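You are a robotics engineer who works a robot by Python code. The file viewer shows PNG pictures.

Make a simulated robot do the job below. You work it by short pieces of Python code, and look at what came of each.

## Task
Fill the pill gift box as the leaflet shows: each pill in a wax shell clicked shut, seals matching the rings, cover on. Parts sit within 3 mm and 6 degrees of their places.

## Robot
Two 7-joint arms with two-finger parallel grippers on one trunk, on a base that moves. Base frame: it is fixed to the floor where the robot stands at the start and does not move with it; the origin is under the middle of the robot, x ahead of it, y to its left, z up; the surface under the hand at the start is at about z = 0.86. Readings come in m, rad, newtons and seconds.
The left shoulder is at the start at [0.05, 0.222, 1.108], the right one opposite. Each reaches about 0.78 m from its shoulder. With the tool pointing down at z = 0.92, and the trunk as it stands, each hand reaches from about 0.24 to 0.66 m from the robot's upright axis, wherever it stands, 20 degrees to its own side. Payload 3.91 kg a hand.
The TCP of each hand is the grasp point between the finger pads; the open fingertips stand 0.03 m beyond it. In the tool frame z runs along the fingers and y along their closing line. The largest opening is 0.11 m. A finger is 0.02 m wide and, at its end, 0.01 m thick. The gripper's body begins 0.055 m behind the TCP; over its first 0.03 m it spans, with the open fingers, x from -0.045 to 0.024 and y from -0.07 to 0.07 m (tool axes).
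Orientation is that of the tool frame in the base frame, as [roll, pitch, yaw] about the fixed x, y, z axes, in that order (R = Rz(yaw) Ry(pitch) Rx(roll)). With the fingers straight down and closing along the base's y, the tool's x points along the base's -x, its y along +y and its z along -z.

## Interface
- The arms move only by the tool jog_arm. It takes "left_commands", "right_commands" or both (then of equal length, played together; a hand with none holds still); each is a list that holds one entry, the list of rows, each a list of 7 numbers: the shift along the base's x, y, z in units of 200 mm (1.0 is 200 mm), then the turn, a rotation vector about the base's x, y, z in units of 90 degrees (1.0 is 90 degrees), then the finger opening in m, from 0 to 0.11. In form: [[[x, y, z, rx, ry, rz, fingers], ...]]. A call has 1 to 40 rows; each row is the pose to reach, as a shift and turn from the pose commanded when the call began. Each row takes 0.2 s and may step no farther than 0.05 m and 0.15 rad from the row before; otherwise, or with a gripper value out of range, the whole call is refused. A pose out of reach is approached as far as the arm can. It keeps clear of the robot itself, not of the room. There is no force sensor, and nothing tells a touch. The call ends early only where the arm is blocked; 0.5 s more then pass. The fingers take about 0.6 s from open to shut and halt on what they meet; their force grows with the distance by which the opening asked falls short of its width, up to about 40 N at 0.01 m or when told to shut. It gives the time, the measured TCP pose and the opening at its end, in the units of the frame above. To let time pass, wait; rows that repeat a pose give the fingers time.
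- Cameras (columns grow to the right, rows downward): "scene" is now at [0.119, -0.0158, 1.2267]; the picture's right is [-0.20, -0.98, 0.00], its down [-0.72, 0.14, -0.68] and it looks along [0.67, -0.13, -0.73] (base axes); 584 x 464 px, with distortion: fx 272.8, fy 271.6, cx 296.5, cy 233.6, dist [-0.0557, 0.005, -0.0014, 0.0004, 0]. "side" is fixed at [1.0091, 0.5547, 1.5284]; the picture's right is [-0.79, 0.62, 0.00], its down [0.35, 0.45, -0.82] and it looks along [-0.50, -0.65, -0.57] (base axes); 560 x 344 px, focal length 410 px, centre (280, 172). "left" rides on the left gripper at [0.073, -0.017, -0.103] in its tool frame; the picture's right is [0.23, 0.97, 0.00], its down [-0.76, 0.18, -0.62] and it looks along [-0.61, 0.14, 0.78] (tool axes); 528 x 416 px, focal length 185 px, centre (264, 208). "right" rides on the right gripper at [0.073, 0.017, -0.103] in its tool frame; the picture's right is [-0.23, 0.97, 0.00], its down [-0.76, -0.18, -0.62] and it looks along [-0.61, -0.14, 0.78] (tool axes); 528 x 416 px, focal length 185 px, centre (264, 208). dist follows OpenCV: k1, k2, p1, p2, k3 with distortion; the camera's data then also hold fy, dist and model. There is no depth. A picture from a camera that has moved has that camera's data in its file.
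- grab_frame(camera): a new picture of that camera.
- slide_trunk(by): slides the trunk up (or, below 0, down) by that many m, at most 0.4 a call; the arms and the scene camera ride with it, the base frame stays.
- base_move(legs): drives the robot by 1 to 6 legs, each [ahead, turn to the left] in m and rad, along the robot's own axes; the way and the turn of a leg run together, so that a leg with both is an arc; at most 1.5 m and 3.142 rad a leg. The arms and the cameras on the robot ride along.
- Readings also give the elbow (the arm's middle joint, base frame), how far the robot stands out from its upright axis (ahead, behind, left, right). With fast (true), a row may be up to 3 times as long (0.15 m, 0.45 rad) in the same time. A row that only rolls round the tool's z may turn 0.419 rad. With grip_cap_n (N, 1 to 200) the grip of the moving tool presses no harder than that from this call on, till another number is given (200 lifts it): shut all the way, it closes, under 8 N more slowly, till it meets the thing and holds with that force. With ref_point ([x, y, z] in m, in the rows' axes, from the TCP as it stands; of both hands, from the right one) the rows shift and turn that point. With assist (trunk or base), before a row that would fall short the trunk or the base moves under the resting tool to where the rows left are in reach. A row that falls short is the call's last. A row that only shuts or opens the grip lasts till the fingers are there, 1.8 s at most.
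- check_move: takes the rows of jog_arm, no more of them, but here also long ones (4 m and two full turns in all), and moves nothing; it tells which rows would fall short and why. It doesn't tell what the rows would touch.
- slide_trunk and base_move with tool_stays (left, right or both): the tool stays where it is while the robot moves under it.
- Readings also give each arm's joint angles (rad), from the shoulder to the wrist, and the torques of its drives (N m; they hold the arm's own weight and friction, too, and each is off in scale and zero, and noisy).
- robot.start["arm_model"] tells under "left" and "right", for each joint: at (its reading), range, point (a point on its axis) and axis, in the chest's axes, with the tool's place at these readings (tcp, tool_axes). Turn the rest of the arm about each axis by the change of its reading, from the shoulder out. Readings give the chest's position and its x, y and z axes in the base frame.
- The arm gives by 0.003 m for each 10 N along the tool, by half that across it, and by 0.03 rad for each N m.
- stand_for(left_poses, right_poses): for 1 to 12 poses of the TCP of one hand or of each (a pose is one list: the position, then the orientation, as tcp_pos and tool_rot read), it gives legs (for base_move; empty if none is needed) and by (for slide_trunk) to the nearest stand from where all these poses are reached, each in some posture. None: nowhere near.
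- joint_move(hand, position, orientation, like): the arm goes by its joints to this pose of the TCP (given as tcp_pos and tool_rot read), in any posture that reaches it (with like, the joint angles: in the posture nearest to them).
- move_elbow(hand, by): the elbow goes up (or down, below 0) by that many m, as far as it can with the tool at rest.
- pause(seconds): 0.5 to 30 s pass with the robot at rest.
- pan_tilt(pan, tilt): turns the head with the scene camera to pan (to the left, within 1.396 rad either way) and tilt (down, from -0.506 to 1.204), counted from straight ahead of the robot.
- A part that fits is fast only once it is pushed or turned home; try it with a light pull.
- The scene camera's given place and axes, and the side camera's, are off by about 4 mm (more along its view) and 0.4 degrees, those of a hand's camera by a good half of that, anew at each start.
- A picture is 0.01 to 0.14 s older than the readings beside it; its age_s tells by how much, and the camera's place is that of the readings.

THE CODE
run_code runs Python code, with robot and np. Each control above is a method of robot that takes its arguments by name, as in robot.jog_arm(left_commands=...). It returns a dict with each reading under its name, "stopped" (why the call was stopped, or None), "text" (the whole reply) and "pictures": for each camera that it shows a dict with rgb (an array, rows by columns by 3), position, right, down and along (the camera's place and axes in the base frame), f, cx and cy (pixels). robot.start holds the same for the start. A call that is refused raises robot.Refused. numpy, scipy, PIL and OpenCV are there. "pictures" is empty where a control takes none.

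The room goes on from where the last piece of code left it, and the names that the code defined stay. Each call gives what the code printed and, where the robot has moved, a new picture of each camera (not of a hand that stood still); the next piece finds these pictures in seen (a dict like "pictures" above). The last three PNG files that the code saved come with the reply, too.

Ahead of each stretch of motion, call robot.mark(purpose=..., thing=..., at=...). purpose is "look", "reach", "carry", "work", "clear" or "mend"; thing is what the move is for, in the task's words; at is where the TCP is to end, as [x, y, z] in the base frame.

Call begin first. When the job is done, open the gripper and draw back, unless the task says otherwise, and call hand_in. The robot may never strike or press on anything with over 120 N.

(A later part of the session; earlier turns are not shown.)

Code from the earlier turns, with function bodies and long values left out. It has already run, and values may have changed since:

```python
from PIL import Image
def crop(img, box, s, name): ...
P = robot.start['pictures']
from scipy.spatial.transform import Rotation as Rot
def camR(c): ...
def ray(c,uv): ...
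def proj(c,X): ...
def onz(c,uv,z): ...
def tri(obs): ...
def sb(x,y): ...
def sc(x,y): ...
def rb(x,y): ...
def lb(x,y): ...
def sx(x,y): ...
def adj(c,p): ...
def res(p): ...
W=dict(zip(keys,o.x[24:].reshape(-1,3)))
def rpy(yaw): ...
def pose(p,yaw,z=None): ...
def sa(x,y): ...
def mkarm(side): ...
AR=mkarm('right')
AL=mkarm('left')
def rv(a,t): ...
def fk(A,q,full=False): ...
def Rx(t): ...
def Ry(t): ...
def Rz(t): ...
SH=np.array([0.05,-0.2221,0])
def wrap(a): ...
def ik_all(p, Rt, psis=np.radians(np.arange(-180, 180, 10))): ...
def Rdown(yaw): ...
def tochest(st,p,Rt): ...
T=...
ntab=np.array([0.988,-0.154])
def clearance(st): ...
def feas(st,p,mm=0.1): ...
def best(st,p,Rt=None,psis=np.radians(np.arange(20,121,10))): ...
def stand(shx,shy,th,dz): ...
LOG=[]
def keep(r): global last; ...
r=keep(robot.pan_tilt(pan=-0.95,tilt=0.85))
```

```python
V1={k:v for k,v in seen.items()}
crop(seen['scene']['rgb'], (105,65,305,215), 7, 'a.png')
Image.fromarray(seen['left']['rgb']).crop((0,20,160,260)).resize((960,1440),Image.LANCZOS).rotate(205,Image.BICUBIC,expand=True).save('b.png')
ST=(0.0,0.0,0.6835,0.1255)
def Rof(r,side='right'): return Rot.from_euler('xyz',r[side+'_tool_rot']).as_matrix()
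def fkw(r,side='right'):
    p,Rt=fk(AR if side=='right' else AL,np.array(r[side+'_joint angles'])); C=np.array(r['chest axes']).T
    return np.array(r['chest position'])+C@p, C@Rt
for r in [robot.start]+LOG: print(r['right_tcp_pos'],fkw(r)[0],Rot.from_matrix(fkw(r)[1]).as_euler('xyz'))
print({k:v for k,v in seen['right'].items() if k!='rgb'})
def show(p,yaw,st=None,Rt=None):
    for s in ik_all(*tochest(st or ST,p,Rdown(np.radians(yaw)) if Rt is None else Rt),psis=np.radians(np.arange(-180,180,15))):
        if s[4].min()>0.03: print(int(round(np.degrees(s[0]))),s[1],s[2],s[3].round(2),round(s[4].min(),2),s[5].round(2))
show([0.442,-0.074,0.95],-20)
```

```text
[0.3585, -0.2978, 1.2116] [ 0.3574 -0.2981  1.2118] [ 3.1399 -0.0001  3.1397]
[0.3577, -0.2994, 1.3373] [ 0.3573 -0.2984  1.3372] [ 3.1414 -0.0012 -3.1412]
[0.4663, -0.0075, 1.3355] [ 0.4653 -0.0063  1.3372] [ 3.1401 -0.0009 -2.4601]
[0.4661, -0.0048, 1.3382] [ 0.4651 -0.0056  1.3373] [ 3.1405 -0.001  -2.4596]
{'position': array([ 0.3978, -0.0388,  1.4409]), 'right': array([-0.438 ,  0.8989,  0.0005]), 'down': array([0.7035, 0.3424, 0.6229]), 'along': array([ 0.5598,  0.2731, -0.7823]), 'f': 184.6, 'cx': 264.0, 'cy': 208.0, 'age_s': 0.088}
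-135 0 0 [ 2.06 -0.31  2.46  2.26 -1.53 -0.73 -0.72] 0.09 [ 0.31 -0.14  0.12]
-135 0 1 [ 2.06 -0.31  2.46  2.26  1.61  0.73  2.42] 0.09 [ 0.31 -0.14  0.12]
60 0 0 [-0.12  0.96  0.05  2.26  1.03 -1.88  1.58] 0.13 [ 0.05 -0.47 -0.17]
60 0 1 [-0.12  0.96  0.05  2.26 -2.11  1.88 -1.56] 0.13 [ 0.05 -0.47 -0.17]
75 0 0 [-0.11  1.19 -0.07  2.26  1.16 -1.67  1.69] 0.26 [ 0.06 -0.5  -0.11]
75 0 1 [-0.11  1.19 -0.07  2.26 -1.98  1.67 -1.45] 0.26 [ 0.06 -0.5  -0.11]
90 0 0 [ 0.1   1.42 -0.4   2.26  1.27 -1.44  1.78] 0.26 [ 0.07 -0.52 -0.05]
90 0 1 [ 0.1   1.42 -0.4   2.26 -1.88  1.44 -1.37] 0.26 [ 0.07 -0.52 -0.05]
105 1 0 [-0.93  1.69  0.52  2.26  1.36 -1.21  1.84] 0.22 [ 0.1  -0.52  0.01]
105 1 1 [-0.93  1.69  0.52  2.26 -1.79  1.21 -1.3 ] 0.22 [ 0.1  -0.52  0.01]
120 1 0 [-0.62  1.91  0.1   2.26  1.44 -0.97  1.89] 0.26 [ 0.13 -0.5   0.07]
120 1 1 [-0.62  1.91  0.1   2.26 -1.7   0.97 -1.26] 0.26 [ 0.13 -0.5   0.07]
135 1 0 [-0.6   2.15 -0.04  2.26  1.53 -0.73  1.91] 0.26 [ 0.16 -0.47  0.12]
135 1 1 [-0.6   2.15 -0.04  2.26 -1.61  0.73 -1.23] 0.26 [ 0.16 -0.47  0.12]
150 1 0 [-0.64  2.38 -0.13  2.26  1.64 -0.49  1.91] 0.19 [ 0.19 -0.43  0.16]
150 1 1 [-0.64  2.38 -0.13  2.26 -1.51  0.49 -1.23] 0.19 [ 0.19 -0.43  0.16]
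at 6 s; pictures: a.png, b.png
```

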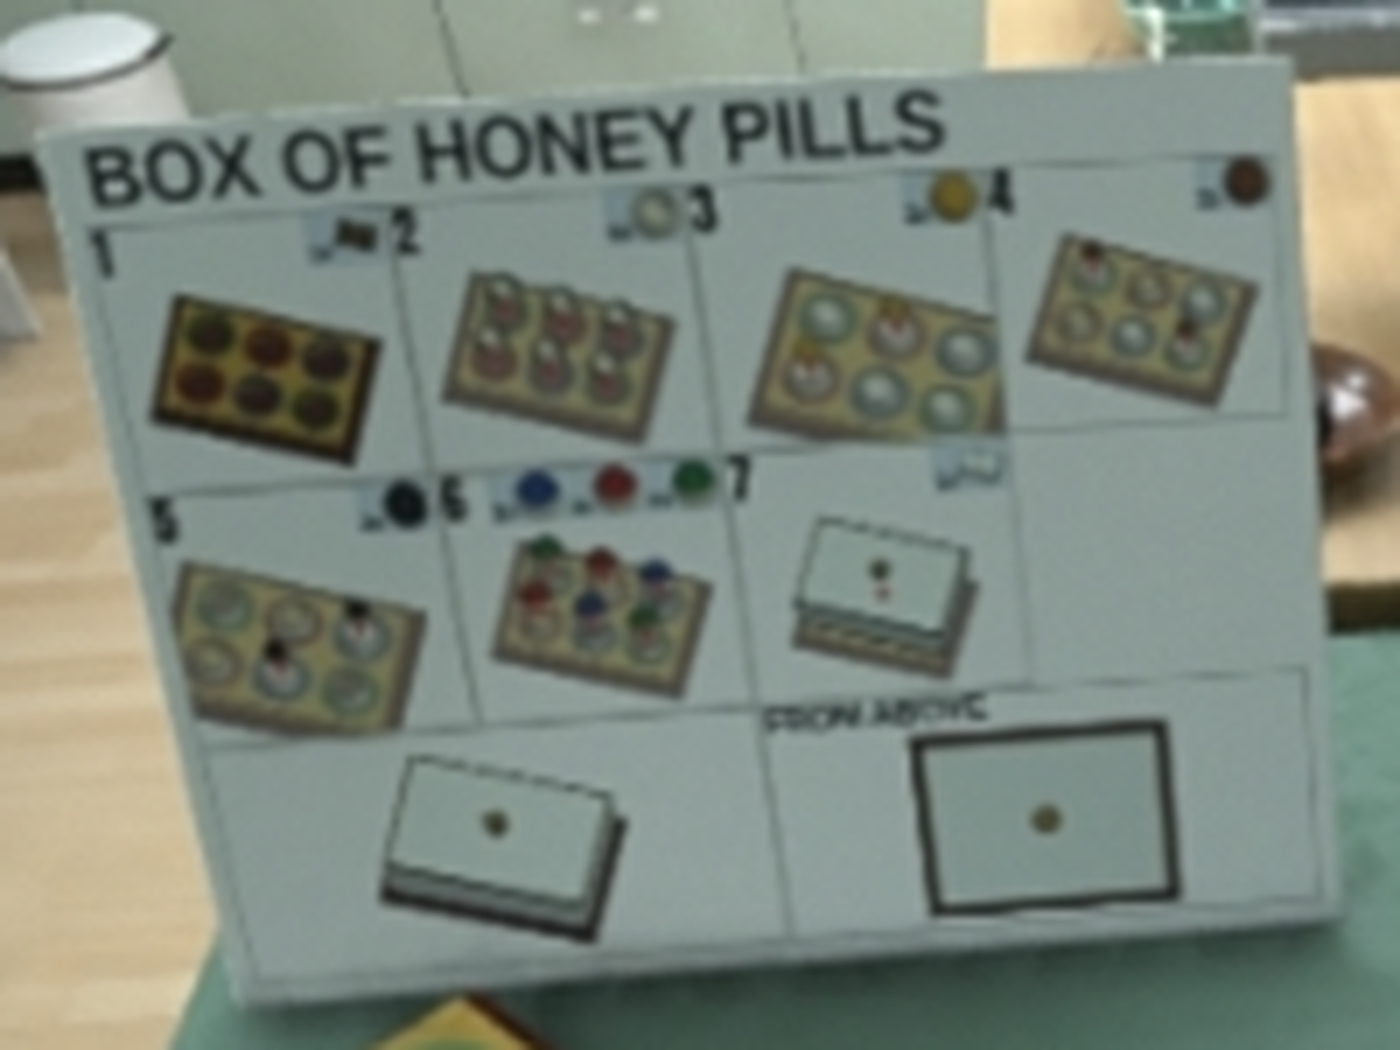

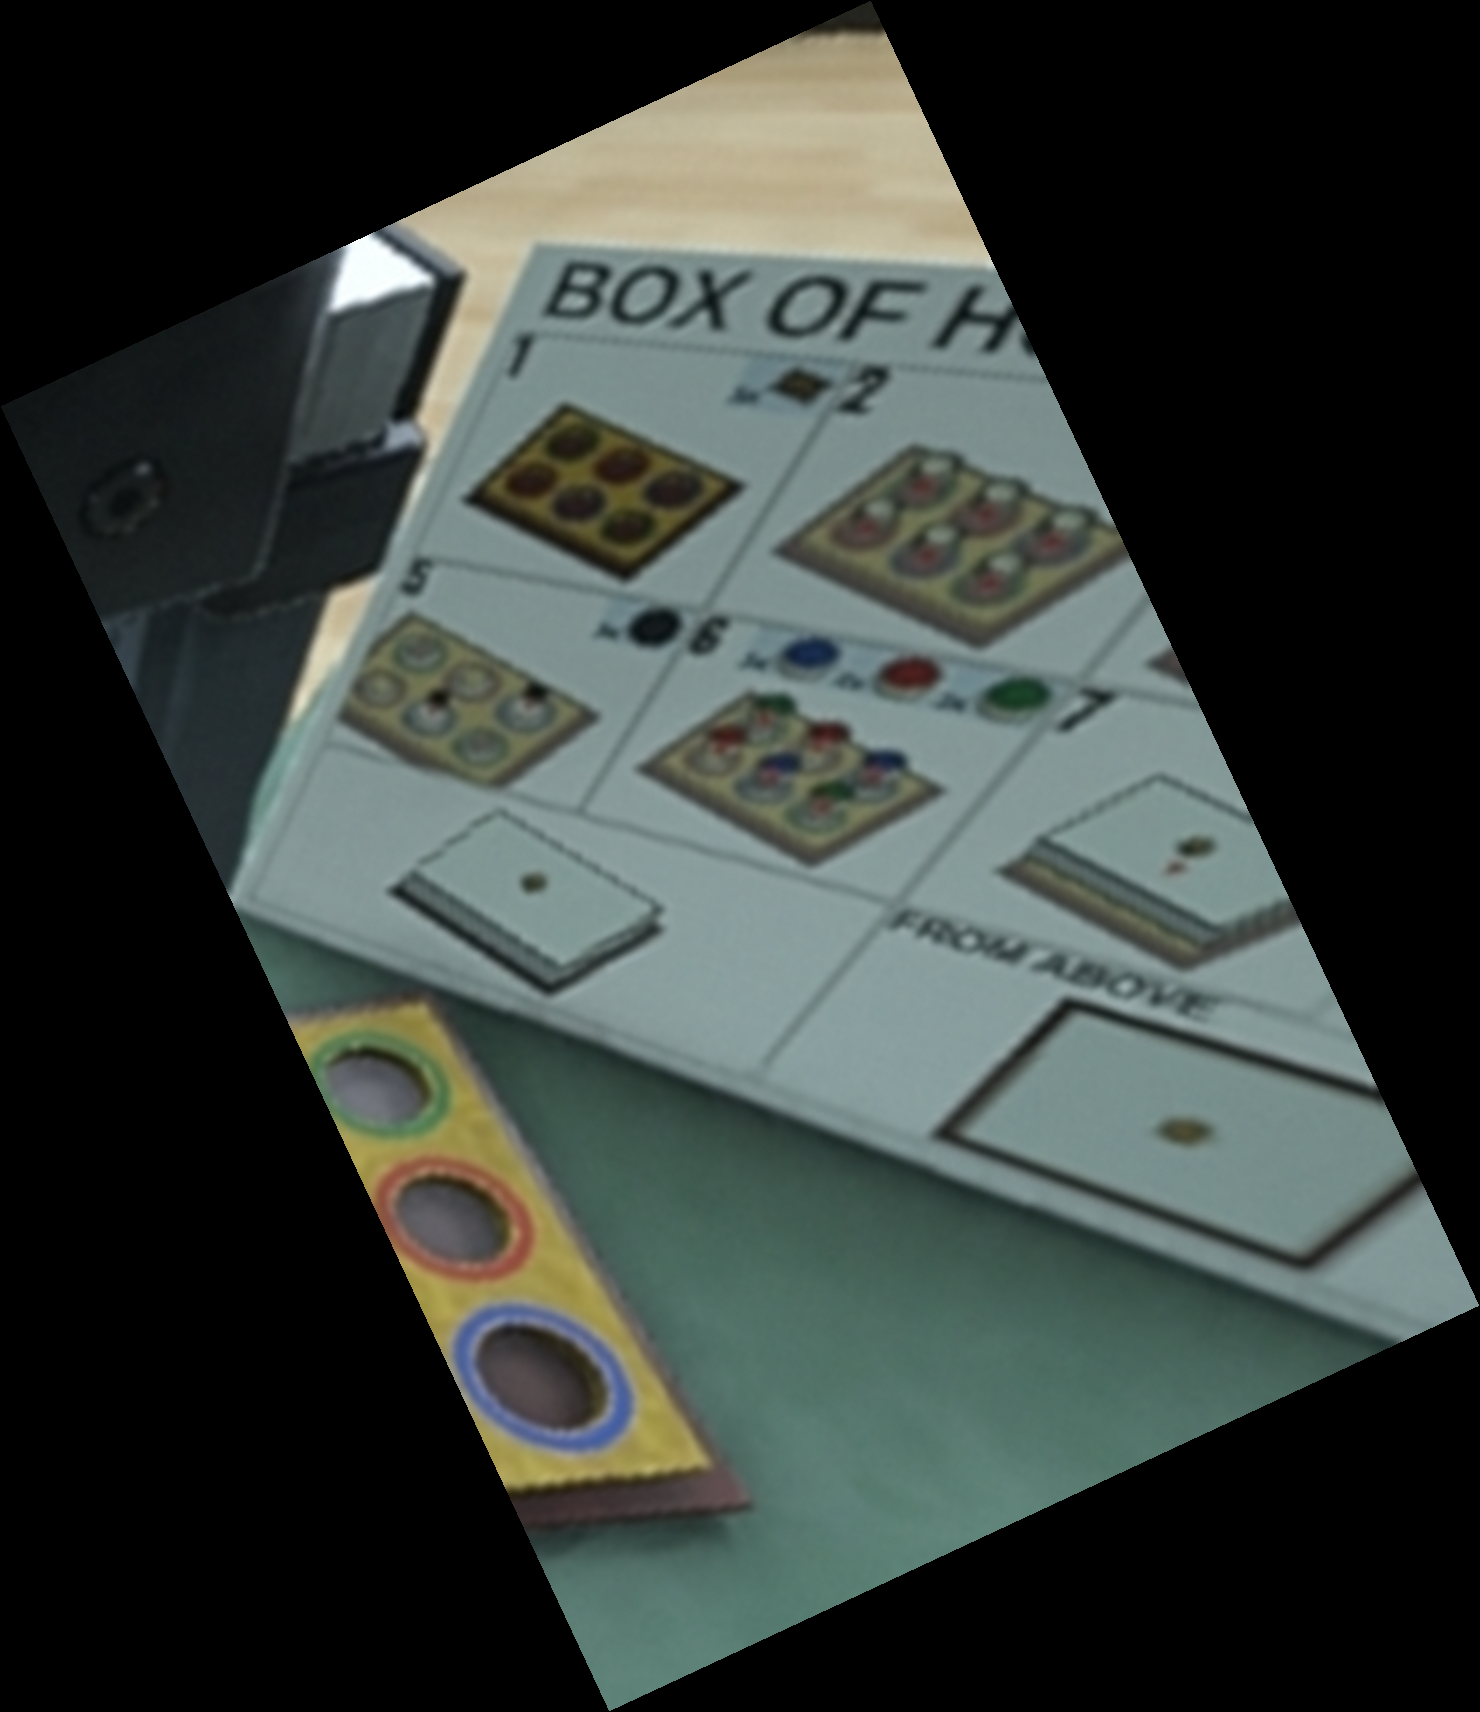

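```python
from scipy.spatial.transform import Slerp
CMD={'p':np.array([0.4657,-0.006,1.3372]),'R':Rdown(0.6828),'w':0.11}
def Ryaw(deg,tilt=0.0,tdir=0.0):
    # tilt: fingers point outward toward azimuth tdir (deg) by tilt deg
    a=np.array([np.sin(np.radians(tdir)),-np.cos(np.radians(tdir)),0])
    return rv(a,np.radians(tilt))@Rdown(np.radians(yaw_:=deg))
def plan(wps,vmax=0.046,wmax=0.14,blend=0.03,acc=0.016,vend=None):
    # wps: list of (p,R,width). Rounded corners, eased speed. Returns list of (p,R,w)
    Ps=[CMD['p']]+[np.array(w[0],float) for w in wps]; Rs=[CMD['R']]+[w[1] for w in wps]; Ws=[CMD['w']]+[w[2] for w in wps]
    seg=[max(np.linalg.norm(Ps[i+1]-Ps[i]),np.linalg.norm(Rot.from_matrix(Rs[i+1]@Rs[i].T).as_rotvec())*vmax/wmax,1e-5) for i in range(len(wps))]
    s=np.r_[0,np.cumsum(seg)]; sl=Slerp(s,Rot.from_matrix(Rs)); Pa=np.array(Ps)
    lin=lambda u: np.array([np.interp(u,s,Pa[:,j]) for j in range(3)])
    def pos(u):
        for i in range(1,len(s)-1):
            b=min(blend,seg[i-1]*0.5,seg[i]*0.5)
            if abs(u-s[i])<b:
                t=(u-s[i]+b)/(2*b); return (1-t)**2*lin(s[i]-b)+2*t*(1-t)*Pa[i]+t*t*lin(s[i]+b)
        return lin(u)
    Lt=s[-1]; n=1
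    while True:
        v=np.array([min(vmax,acc*(i+1),(vend or acc*0.6)+acc*(n-1-i)) for i in range(n)])
        if v.sum()>=Lt-1e-9: break
        n+=1
    us=np.minimum(np.cumsum(v)*Lt/v.sum(),Lt)
    return [(pos(u),sl(u).as_matrix(),float(np.interp(u,s,Ws))) for u in us]
def torows(path):
    return [[float(x) for x in np.r_[(p-CMD['p'])/0.2,Rot.from_matrix(Rm@CMD['R'].T).as_rotvec()/(np.pi/2),w]] for p,Rm,w in path]
def chk(path):
    r=robot.check_move(right_commands=[torows(path)]); return r['text']
path=plan([([0.442,-0.074,0.96],Ryaw(-9.5),0.06)])
print(len(path)); print(chk(path))
path2=plan([([0.442,-0.074,0.96],Ryaw(-9.5),0.06),([0.618,0.191,0.93],Ryaw(-9.5),0.06)])
print(len(path2)); print(chk(path2))
q0=np.array(last['right_joint angles']); q1=np.array([-0.11,1.2,-0.07,2.26,-1.98,1.67,-1.63])
for t in np.linspace(0,1,9):
    p,Rt=fk(AR,q0+(q1-q0)*t); print(Rz(ST[2])@p+[0,0,1.233],Rz(ST[2])@Rt[:,2])
```

```text
11
every row is in reach
18
right hand would fall short: row 15, 16, 17, 18 (row 15: joint 1, 2 at its end (1 is at the shoulder); short by 0.043 m and 0.0 rad; another posture of the arm reaches the last pose; with assist the robot looks for a place from which the rows are in reach)
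[ 0.4656 -0.0055  1.3373] [-0.0015  0.0003 -1.    ]
[ 0.4989 -0.0446  1.2918] [ 0.0095 -0.0324 -0.9994]
[ 0.5202 -0.0787  1.2404] [ 0.0086 -0.0672 -0.9977]
[ 0.53   -0.1049  1.1855] [ 0.0011 -0.0977 -0.9952]
[ 0.5291 -0.1212  1.1297] [-0.0072 -0.1182 -0.993 ]
[ 0.5187 -0.1265  1.0757] [-0.0122 -0.1237 -0.9922]
[ 0.5    -0.1202  1.0263] [-0.0112 -0.1095 -0.9939]
[ 0.4745 -0.1028  0.9841] [-0.0043 -0.0713 -0.9974]
[ 0.4434 -0.0753  0.9517] [ 0.0067 -0.006  -1.    ]
at 6 s; pictures: scene, side
```

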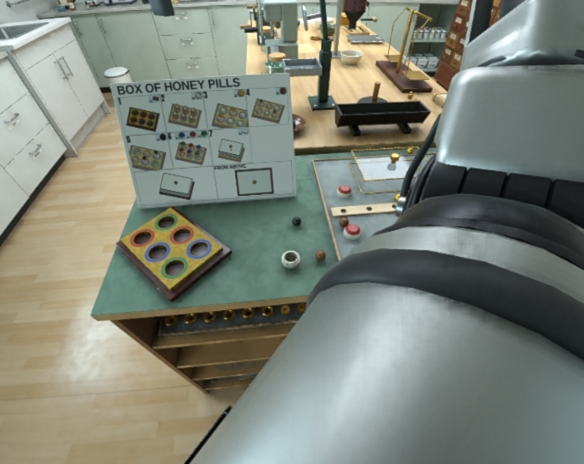

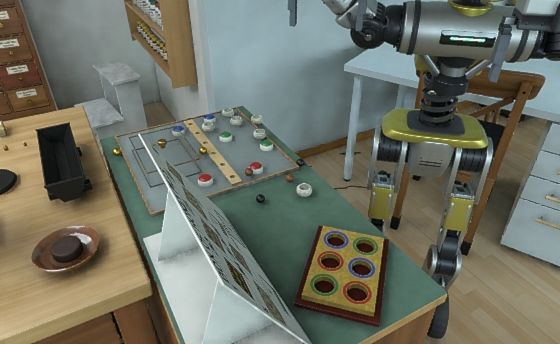

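```python
def brief(r):
    p,Rt=fkw(r)
    print('t',r['clock'],'stop',r['stopped'],'cmd',CMD['p'],'read-cmd',np.round((np.array(r['right_tcp_pos'])-CMD['p'])*1000,1),'fk-cmd',np.round((p-CMD['p'])*1000,1),
          'rot err',np.round(Rot.from_matrix(Rof(r)@CMD['R'].T).as_rotvec()*1000,0),'w',r['right_width'],'\n   q',r['right_joint angles'],'tau',r['right_joint torques'],'chest',r['chest position'])
tp=np.array([0.442,-0.074,0.965]); Rt=Ryaw(-9.5)
robot.mark(purpose='reach',thing='wax shell (lower half)',at=[0.442,-0.074,0.899])
r=keep(robot.joint_move(hand='right',position=tp.tolist(),orientation=Rot.from_matrix(Rt).as_euler('xyz').tolist(),like=[-0.11,1.2,-0.07,2.26,-1.98,1.67,-1.63]))
CMD.update(p=tp,R=Rt); print(r['text']); brief(r)
```

```text
clock: 8.5
left_tcp_pos: [0.3241, 0.3192, 1.2999]
left_tool_rot: [-3.14, 0.002, -2.455]
left_width: 0.11
left_joint angles: [2.063, 0.204, -1.438, 1.154, -1.197, 1.962, -2.082]
left_joint torques: [11.68, 1.25, 4.89, -2.65, -0.19, 0.13, 0.26]
left_elbow: [0.0737, 0.3997, 1.3733]
right_tcp_pos: [0.4423, -0.0738, 0.9641]
right_tool_rot: [-3.136, 0.006, 2.976]
right_width: 0.11
right_joint angles: [-0.075, 1.253, -0.082, 2.279, -1.92, 1.662, -1.6]
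right_joint torques: [4.69, 8.0, 5.31, 1.18, 0.08, -0.06, -0.02]
right_elbow: [0.3646, -0.3496, 1.1339]
trunk travel left (down, up): [-0.475, 0.008]
robot x, y, heading: [-0.0015, 0.001, 0.688]
stands out: [0.501, 0.293, 0.33, 0.577]
chest position: [0.0003, 0.0001, 1.2314]
chest axes: [[0.7751, 0.6318, 0.0], [-0.6318, 0.7751, 0.0], [0.0, 0.0, 1.0]]
head pan, tilt: [-0.949, 0.85]
t 8.5 stop None cmd [ 0.442 -0.074  0.965] read-cmd [ 0.3  0.2 -0.9] fk-cmd [ 0.1  0.6 -1.1] rot err [-7. -5.  0.] w 0.11 
   q [-0.075, 1.253, -0.082, 2.279, -1.92, 1.662, -1.6] tau [4.69, 8.0, 5.31, 1.18, 0.08, -0.06, -0.02] chest [0.0003, 0.0001, 1.2314]
at 8 s; pictures: scene, right, side
```

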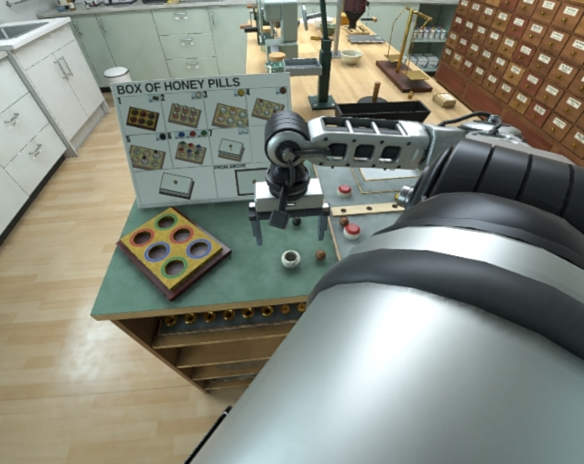

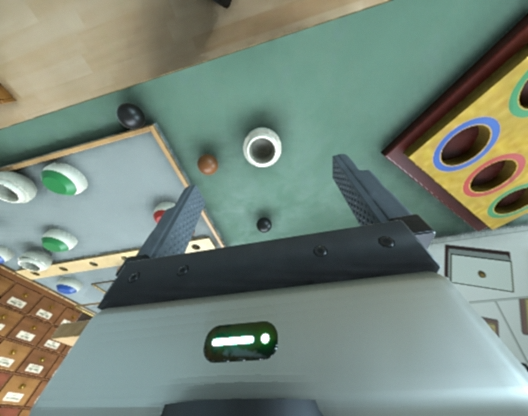

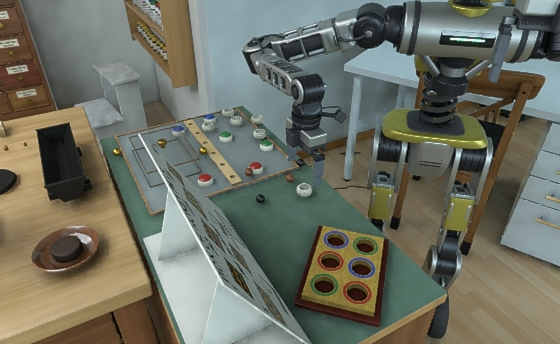

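```python
V2={k:v for k,v in seen.items()}; r2=last
for r,c in [(robot.start,P['right']),(LOG[2],V1['right']),(r2,V2['right'])]:
    Rt=Rof(r); print(Rt.T@(np.array(c['position'])-r['right_tcp_pos']),(camR(c)@Rt).ravel())
from PIL import ImageDraw
def view(c,box,s,name,curves=(),marks=()):
    im=Image.fromarray(c['rgb']).crop(box); im=im.resize((int(im.width*s),int(im.height*s)),Image.BICUBIC); d=ImageDraw.Draw(im)
    for cv_ in curves:
        uv=(proj(c,cv_)-box[:2])*s; d.line([tuple(x) for x in uv],fill=(255,0,255),width=1)
    for m in marks:
        u,v=(proj(c,m)[0]-box[:2])*s; d.line([(u-6,v),(u+6,v)],fill=(255,0,0)); d.line([(u,v-6),(u,v+6)],fill=(255,0,0))
    if name: im.save(name)
    return im
def circ(p,r,z=None,n=60):
    t=np.linspace(0,2*np.pi,n+1); return np.c_[p[0]+r*np.cos(t),p[1]+r*np.sin(t),np.full(n+1,p[2] if z is None else z)]
c=V2['right']; Rt=Rof(r2); tp=np.array(r2['right_tcp_pos'])
tips=[tp+Rt@np.array([x,y,0.03]) for x in(-0.01,0.01) for y in (-0.065,-0.055,0.055,0.065)]
view(c,(160,110,380,250),6.5,'a.png',marks=tips+[W['sh1'],W['brown1'],W['black1']])
view(c,(235,120,290,175),20,'b.png')
view(c,(0,95,180,305),7,'c.png',marks=[W[k] for k in ['green1','green2','sh2','black2','trayFL','red2','blue1','sh3']])
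```

```text
[ 0.0732  0.0156 -0.1044] [-0.2275  0.9738 -0.0008 -0.762  -0.1784 -0.6224 -0.6062 -0.141   0.7826]
[ 0.0744  0.0167 -0.1027] [-0.2272  0.9738 -0.0001 -0.7619 -0.1778 -0.623  -0.6066 -0.1415  0.7822]
[ 0.0726  0.0163 -0.1037] [-0.2239  0.9746 -0.0012 -0.7618 -0.1757 -0.6236 -0.6079 -0.1387  0.7818]
at 8 s; pictures: a.png, b.png, c.png
```

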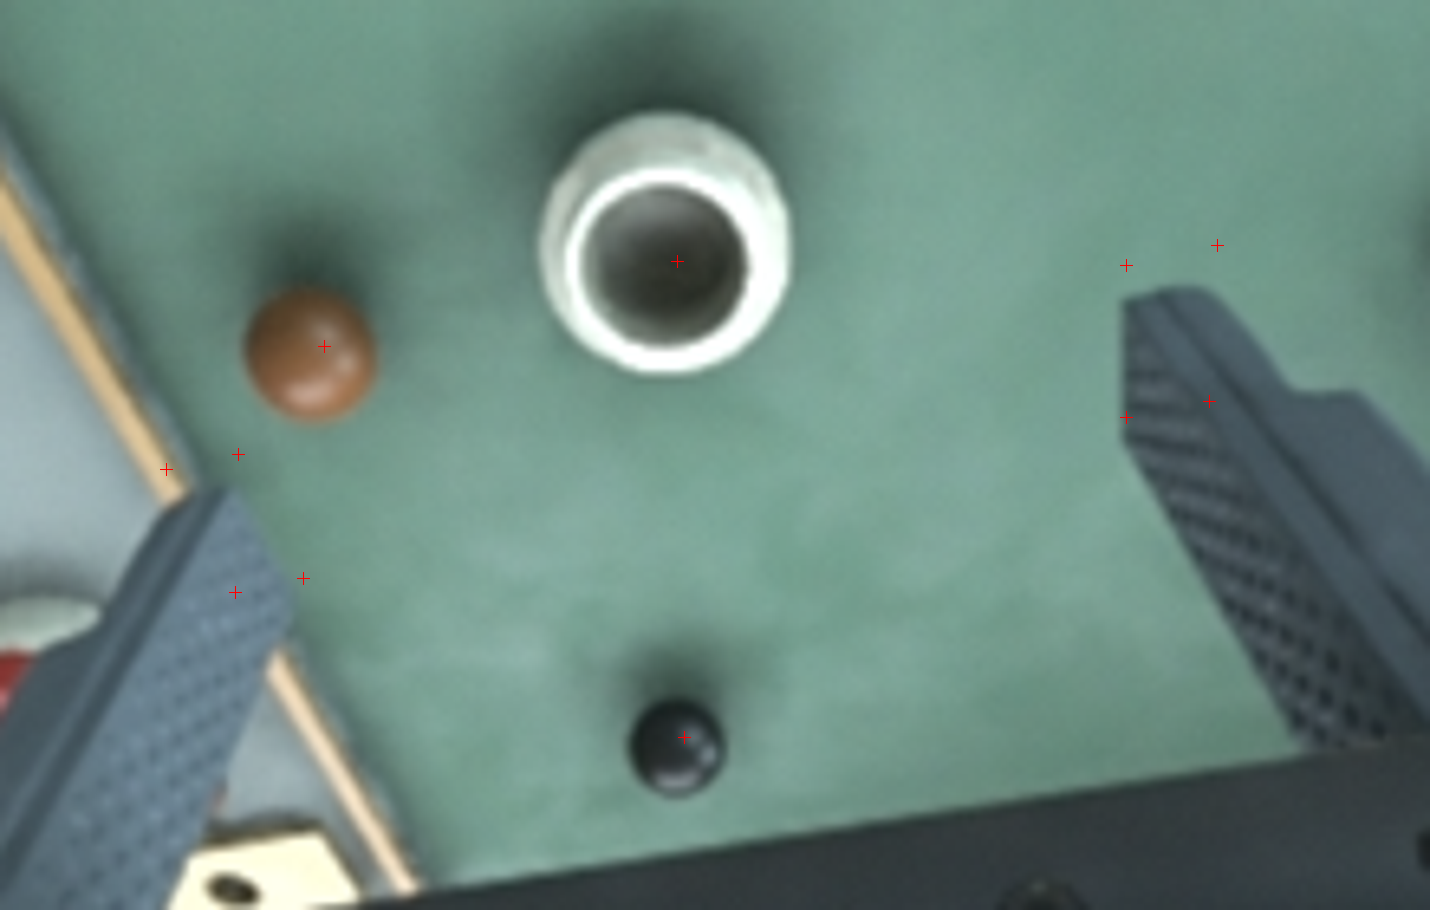

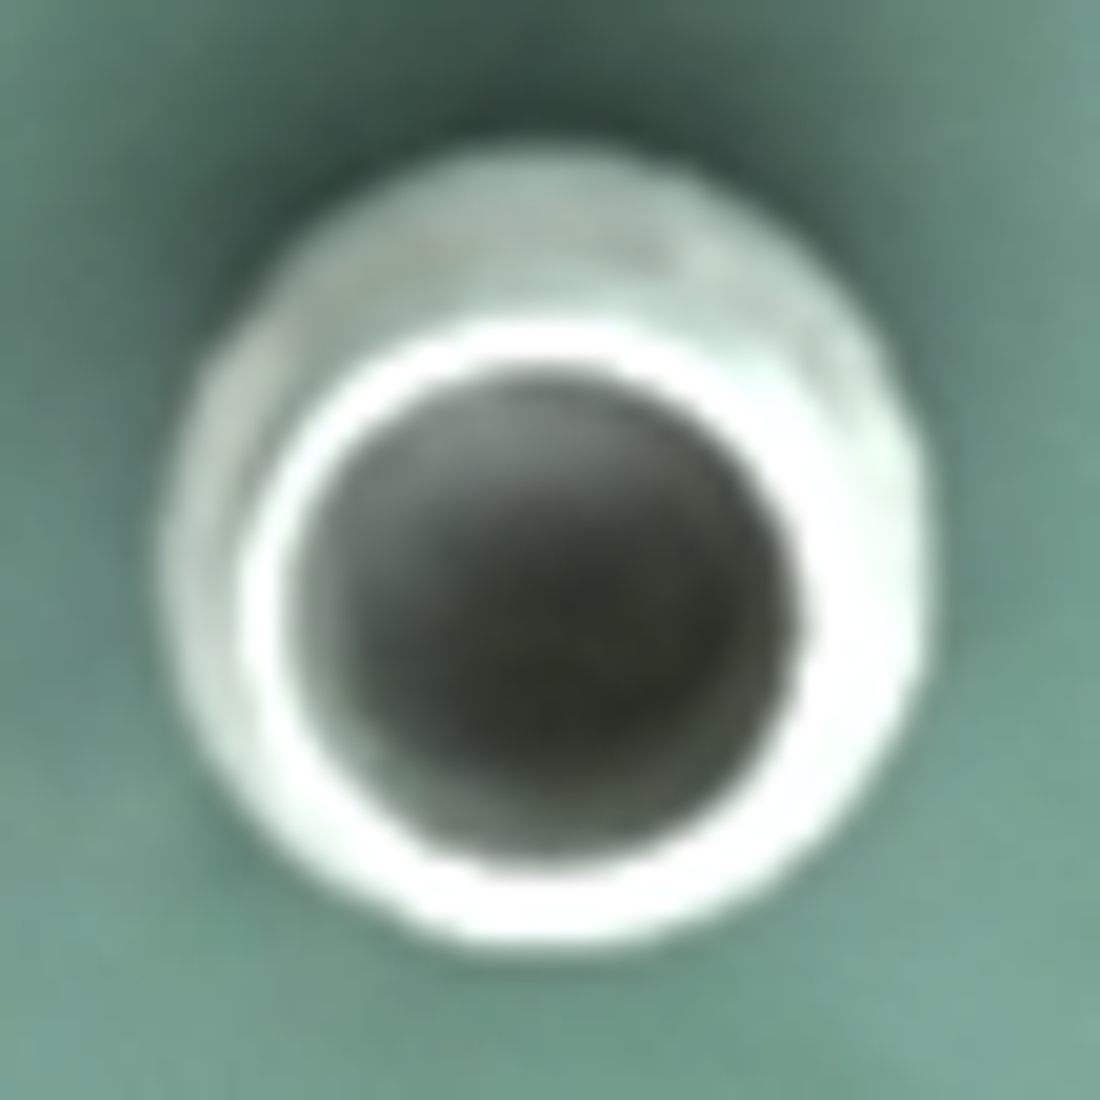

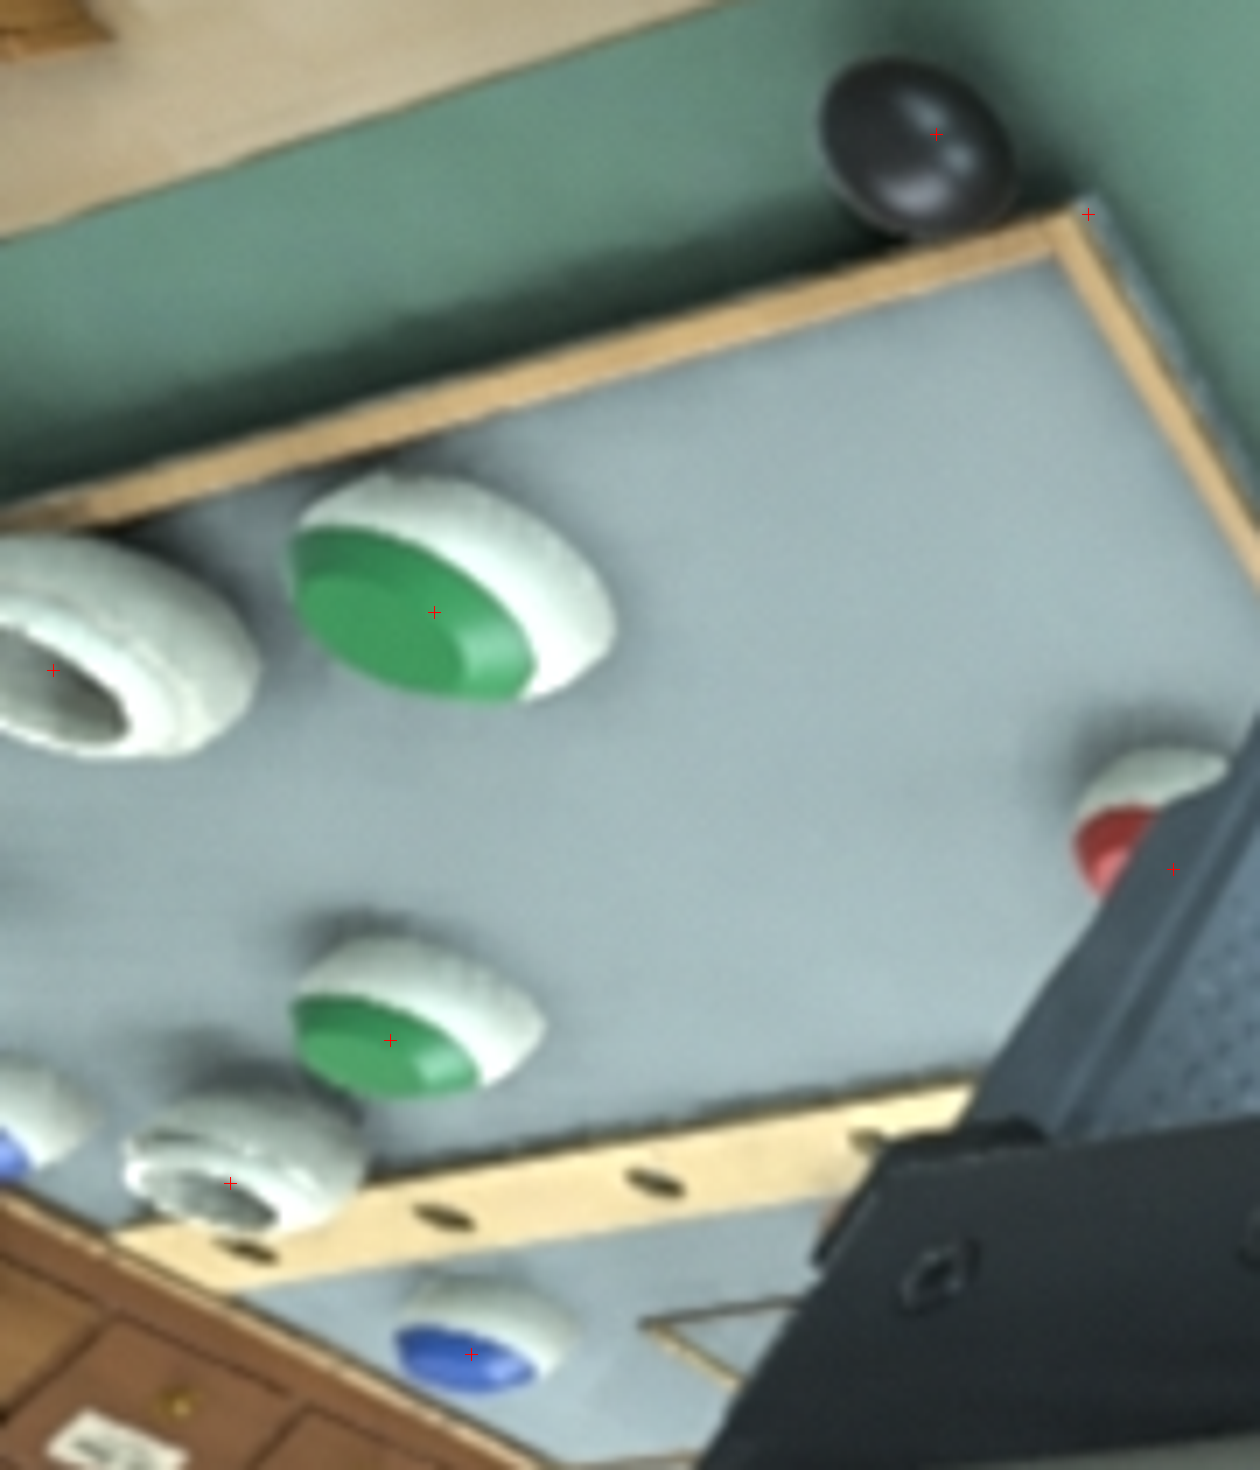

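```python
def nominal(side):
    s=1 if side=='right' else -1
    pos=np.array([0.0732,s*0.0166,-0.1033]); M=np.array([[-s*0.2268,0.9739,0],[-0.762,-s*0.1775,-0.6228],[-0.6066,-s*0.1413,0.7824]])
    U,_,Vt=np.linalg.svd(M); M=U@Vt
    return pos,M
def toolcam(side,rgb,pos=None,M=None):
    p0,M0=nominal(side); pos=p0 if pos is None else pos; M=M0 if M is None else M
    return dict(rgb=rgb,position=pos,right=M[0],down=M[1],along=M[2],f=184.6,cx=264.,cy=208.)
tipsT=[np.array([x,y,0.03]) for x in(-0.01,0.01) for y in (-0.065,-0.055,0.055,0.065)]
a=view(toolcam('right',V1['right']['rgb']),(130,140,410,270),5.5,None,marks=tipsT)
b=view(toolcam('left',V1['left']['rgb']),(118,140,398,270),5.5,None,marks=tipsT)
im=Image.new('RGB',(a.width,a.height*2)); im.paste(a,(0,0)); im.paste(b,(0,a.height)); im.save('a.png')
view(V2['side'],(270,90,350,200),12,'b.png',marks=[tp+Rt@t for t in tipsT])
view(V2['scene'],(235,170,345,280),11,'c.png',marks=[tp+Rt@t for t in tipsT])
```

```text
at 8 s; pictures: a.png, b.png, c.png
```

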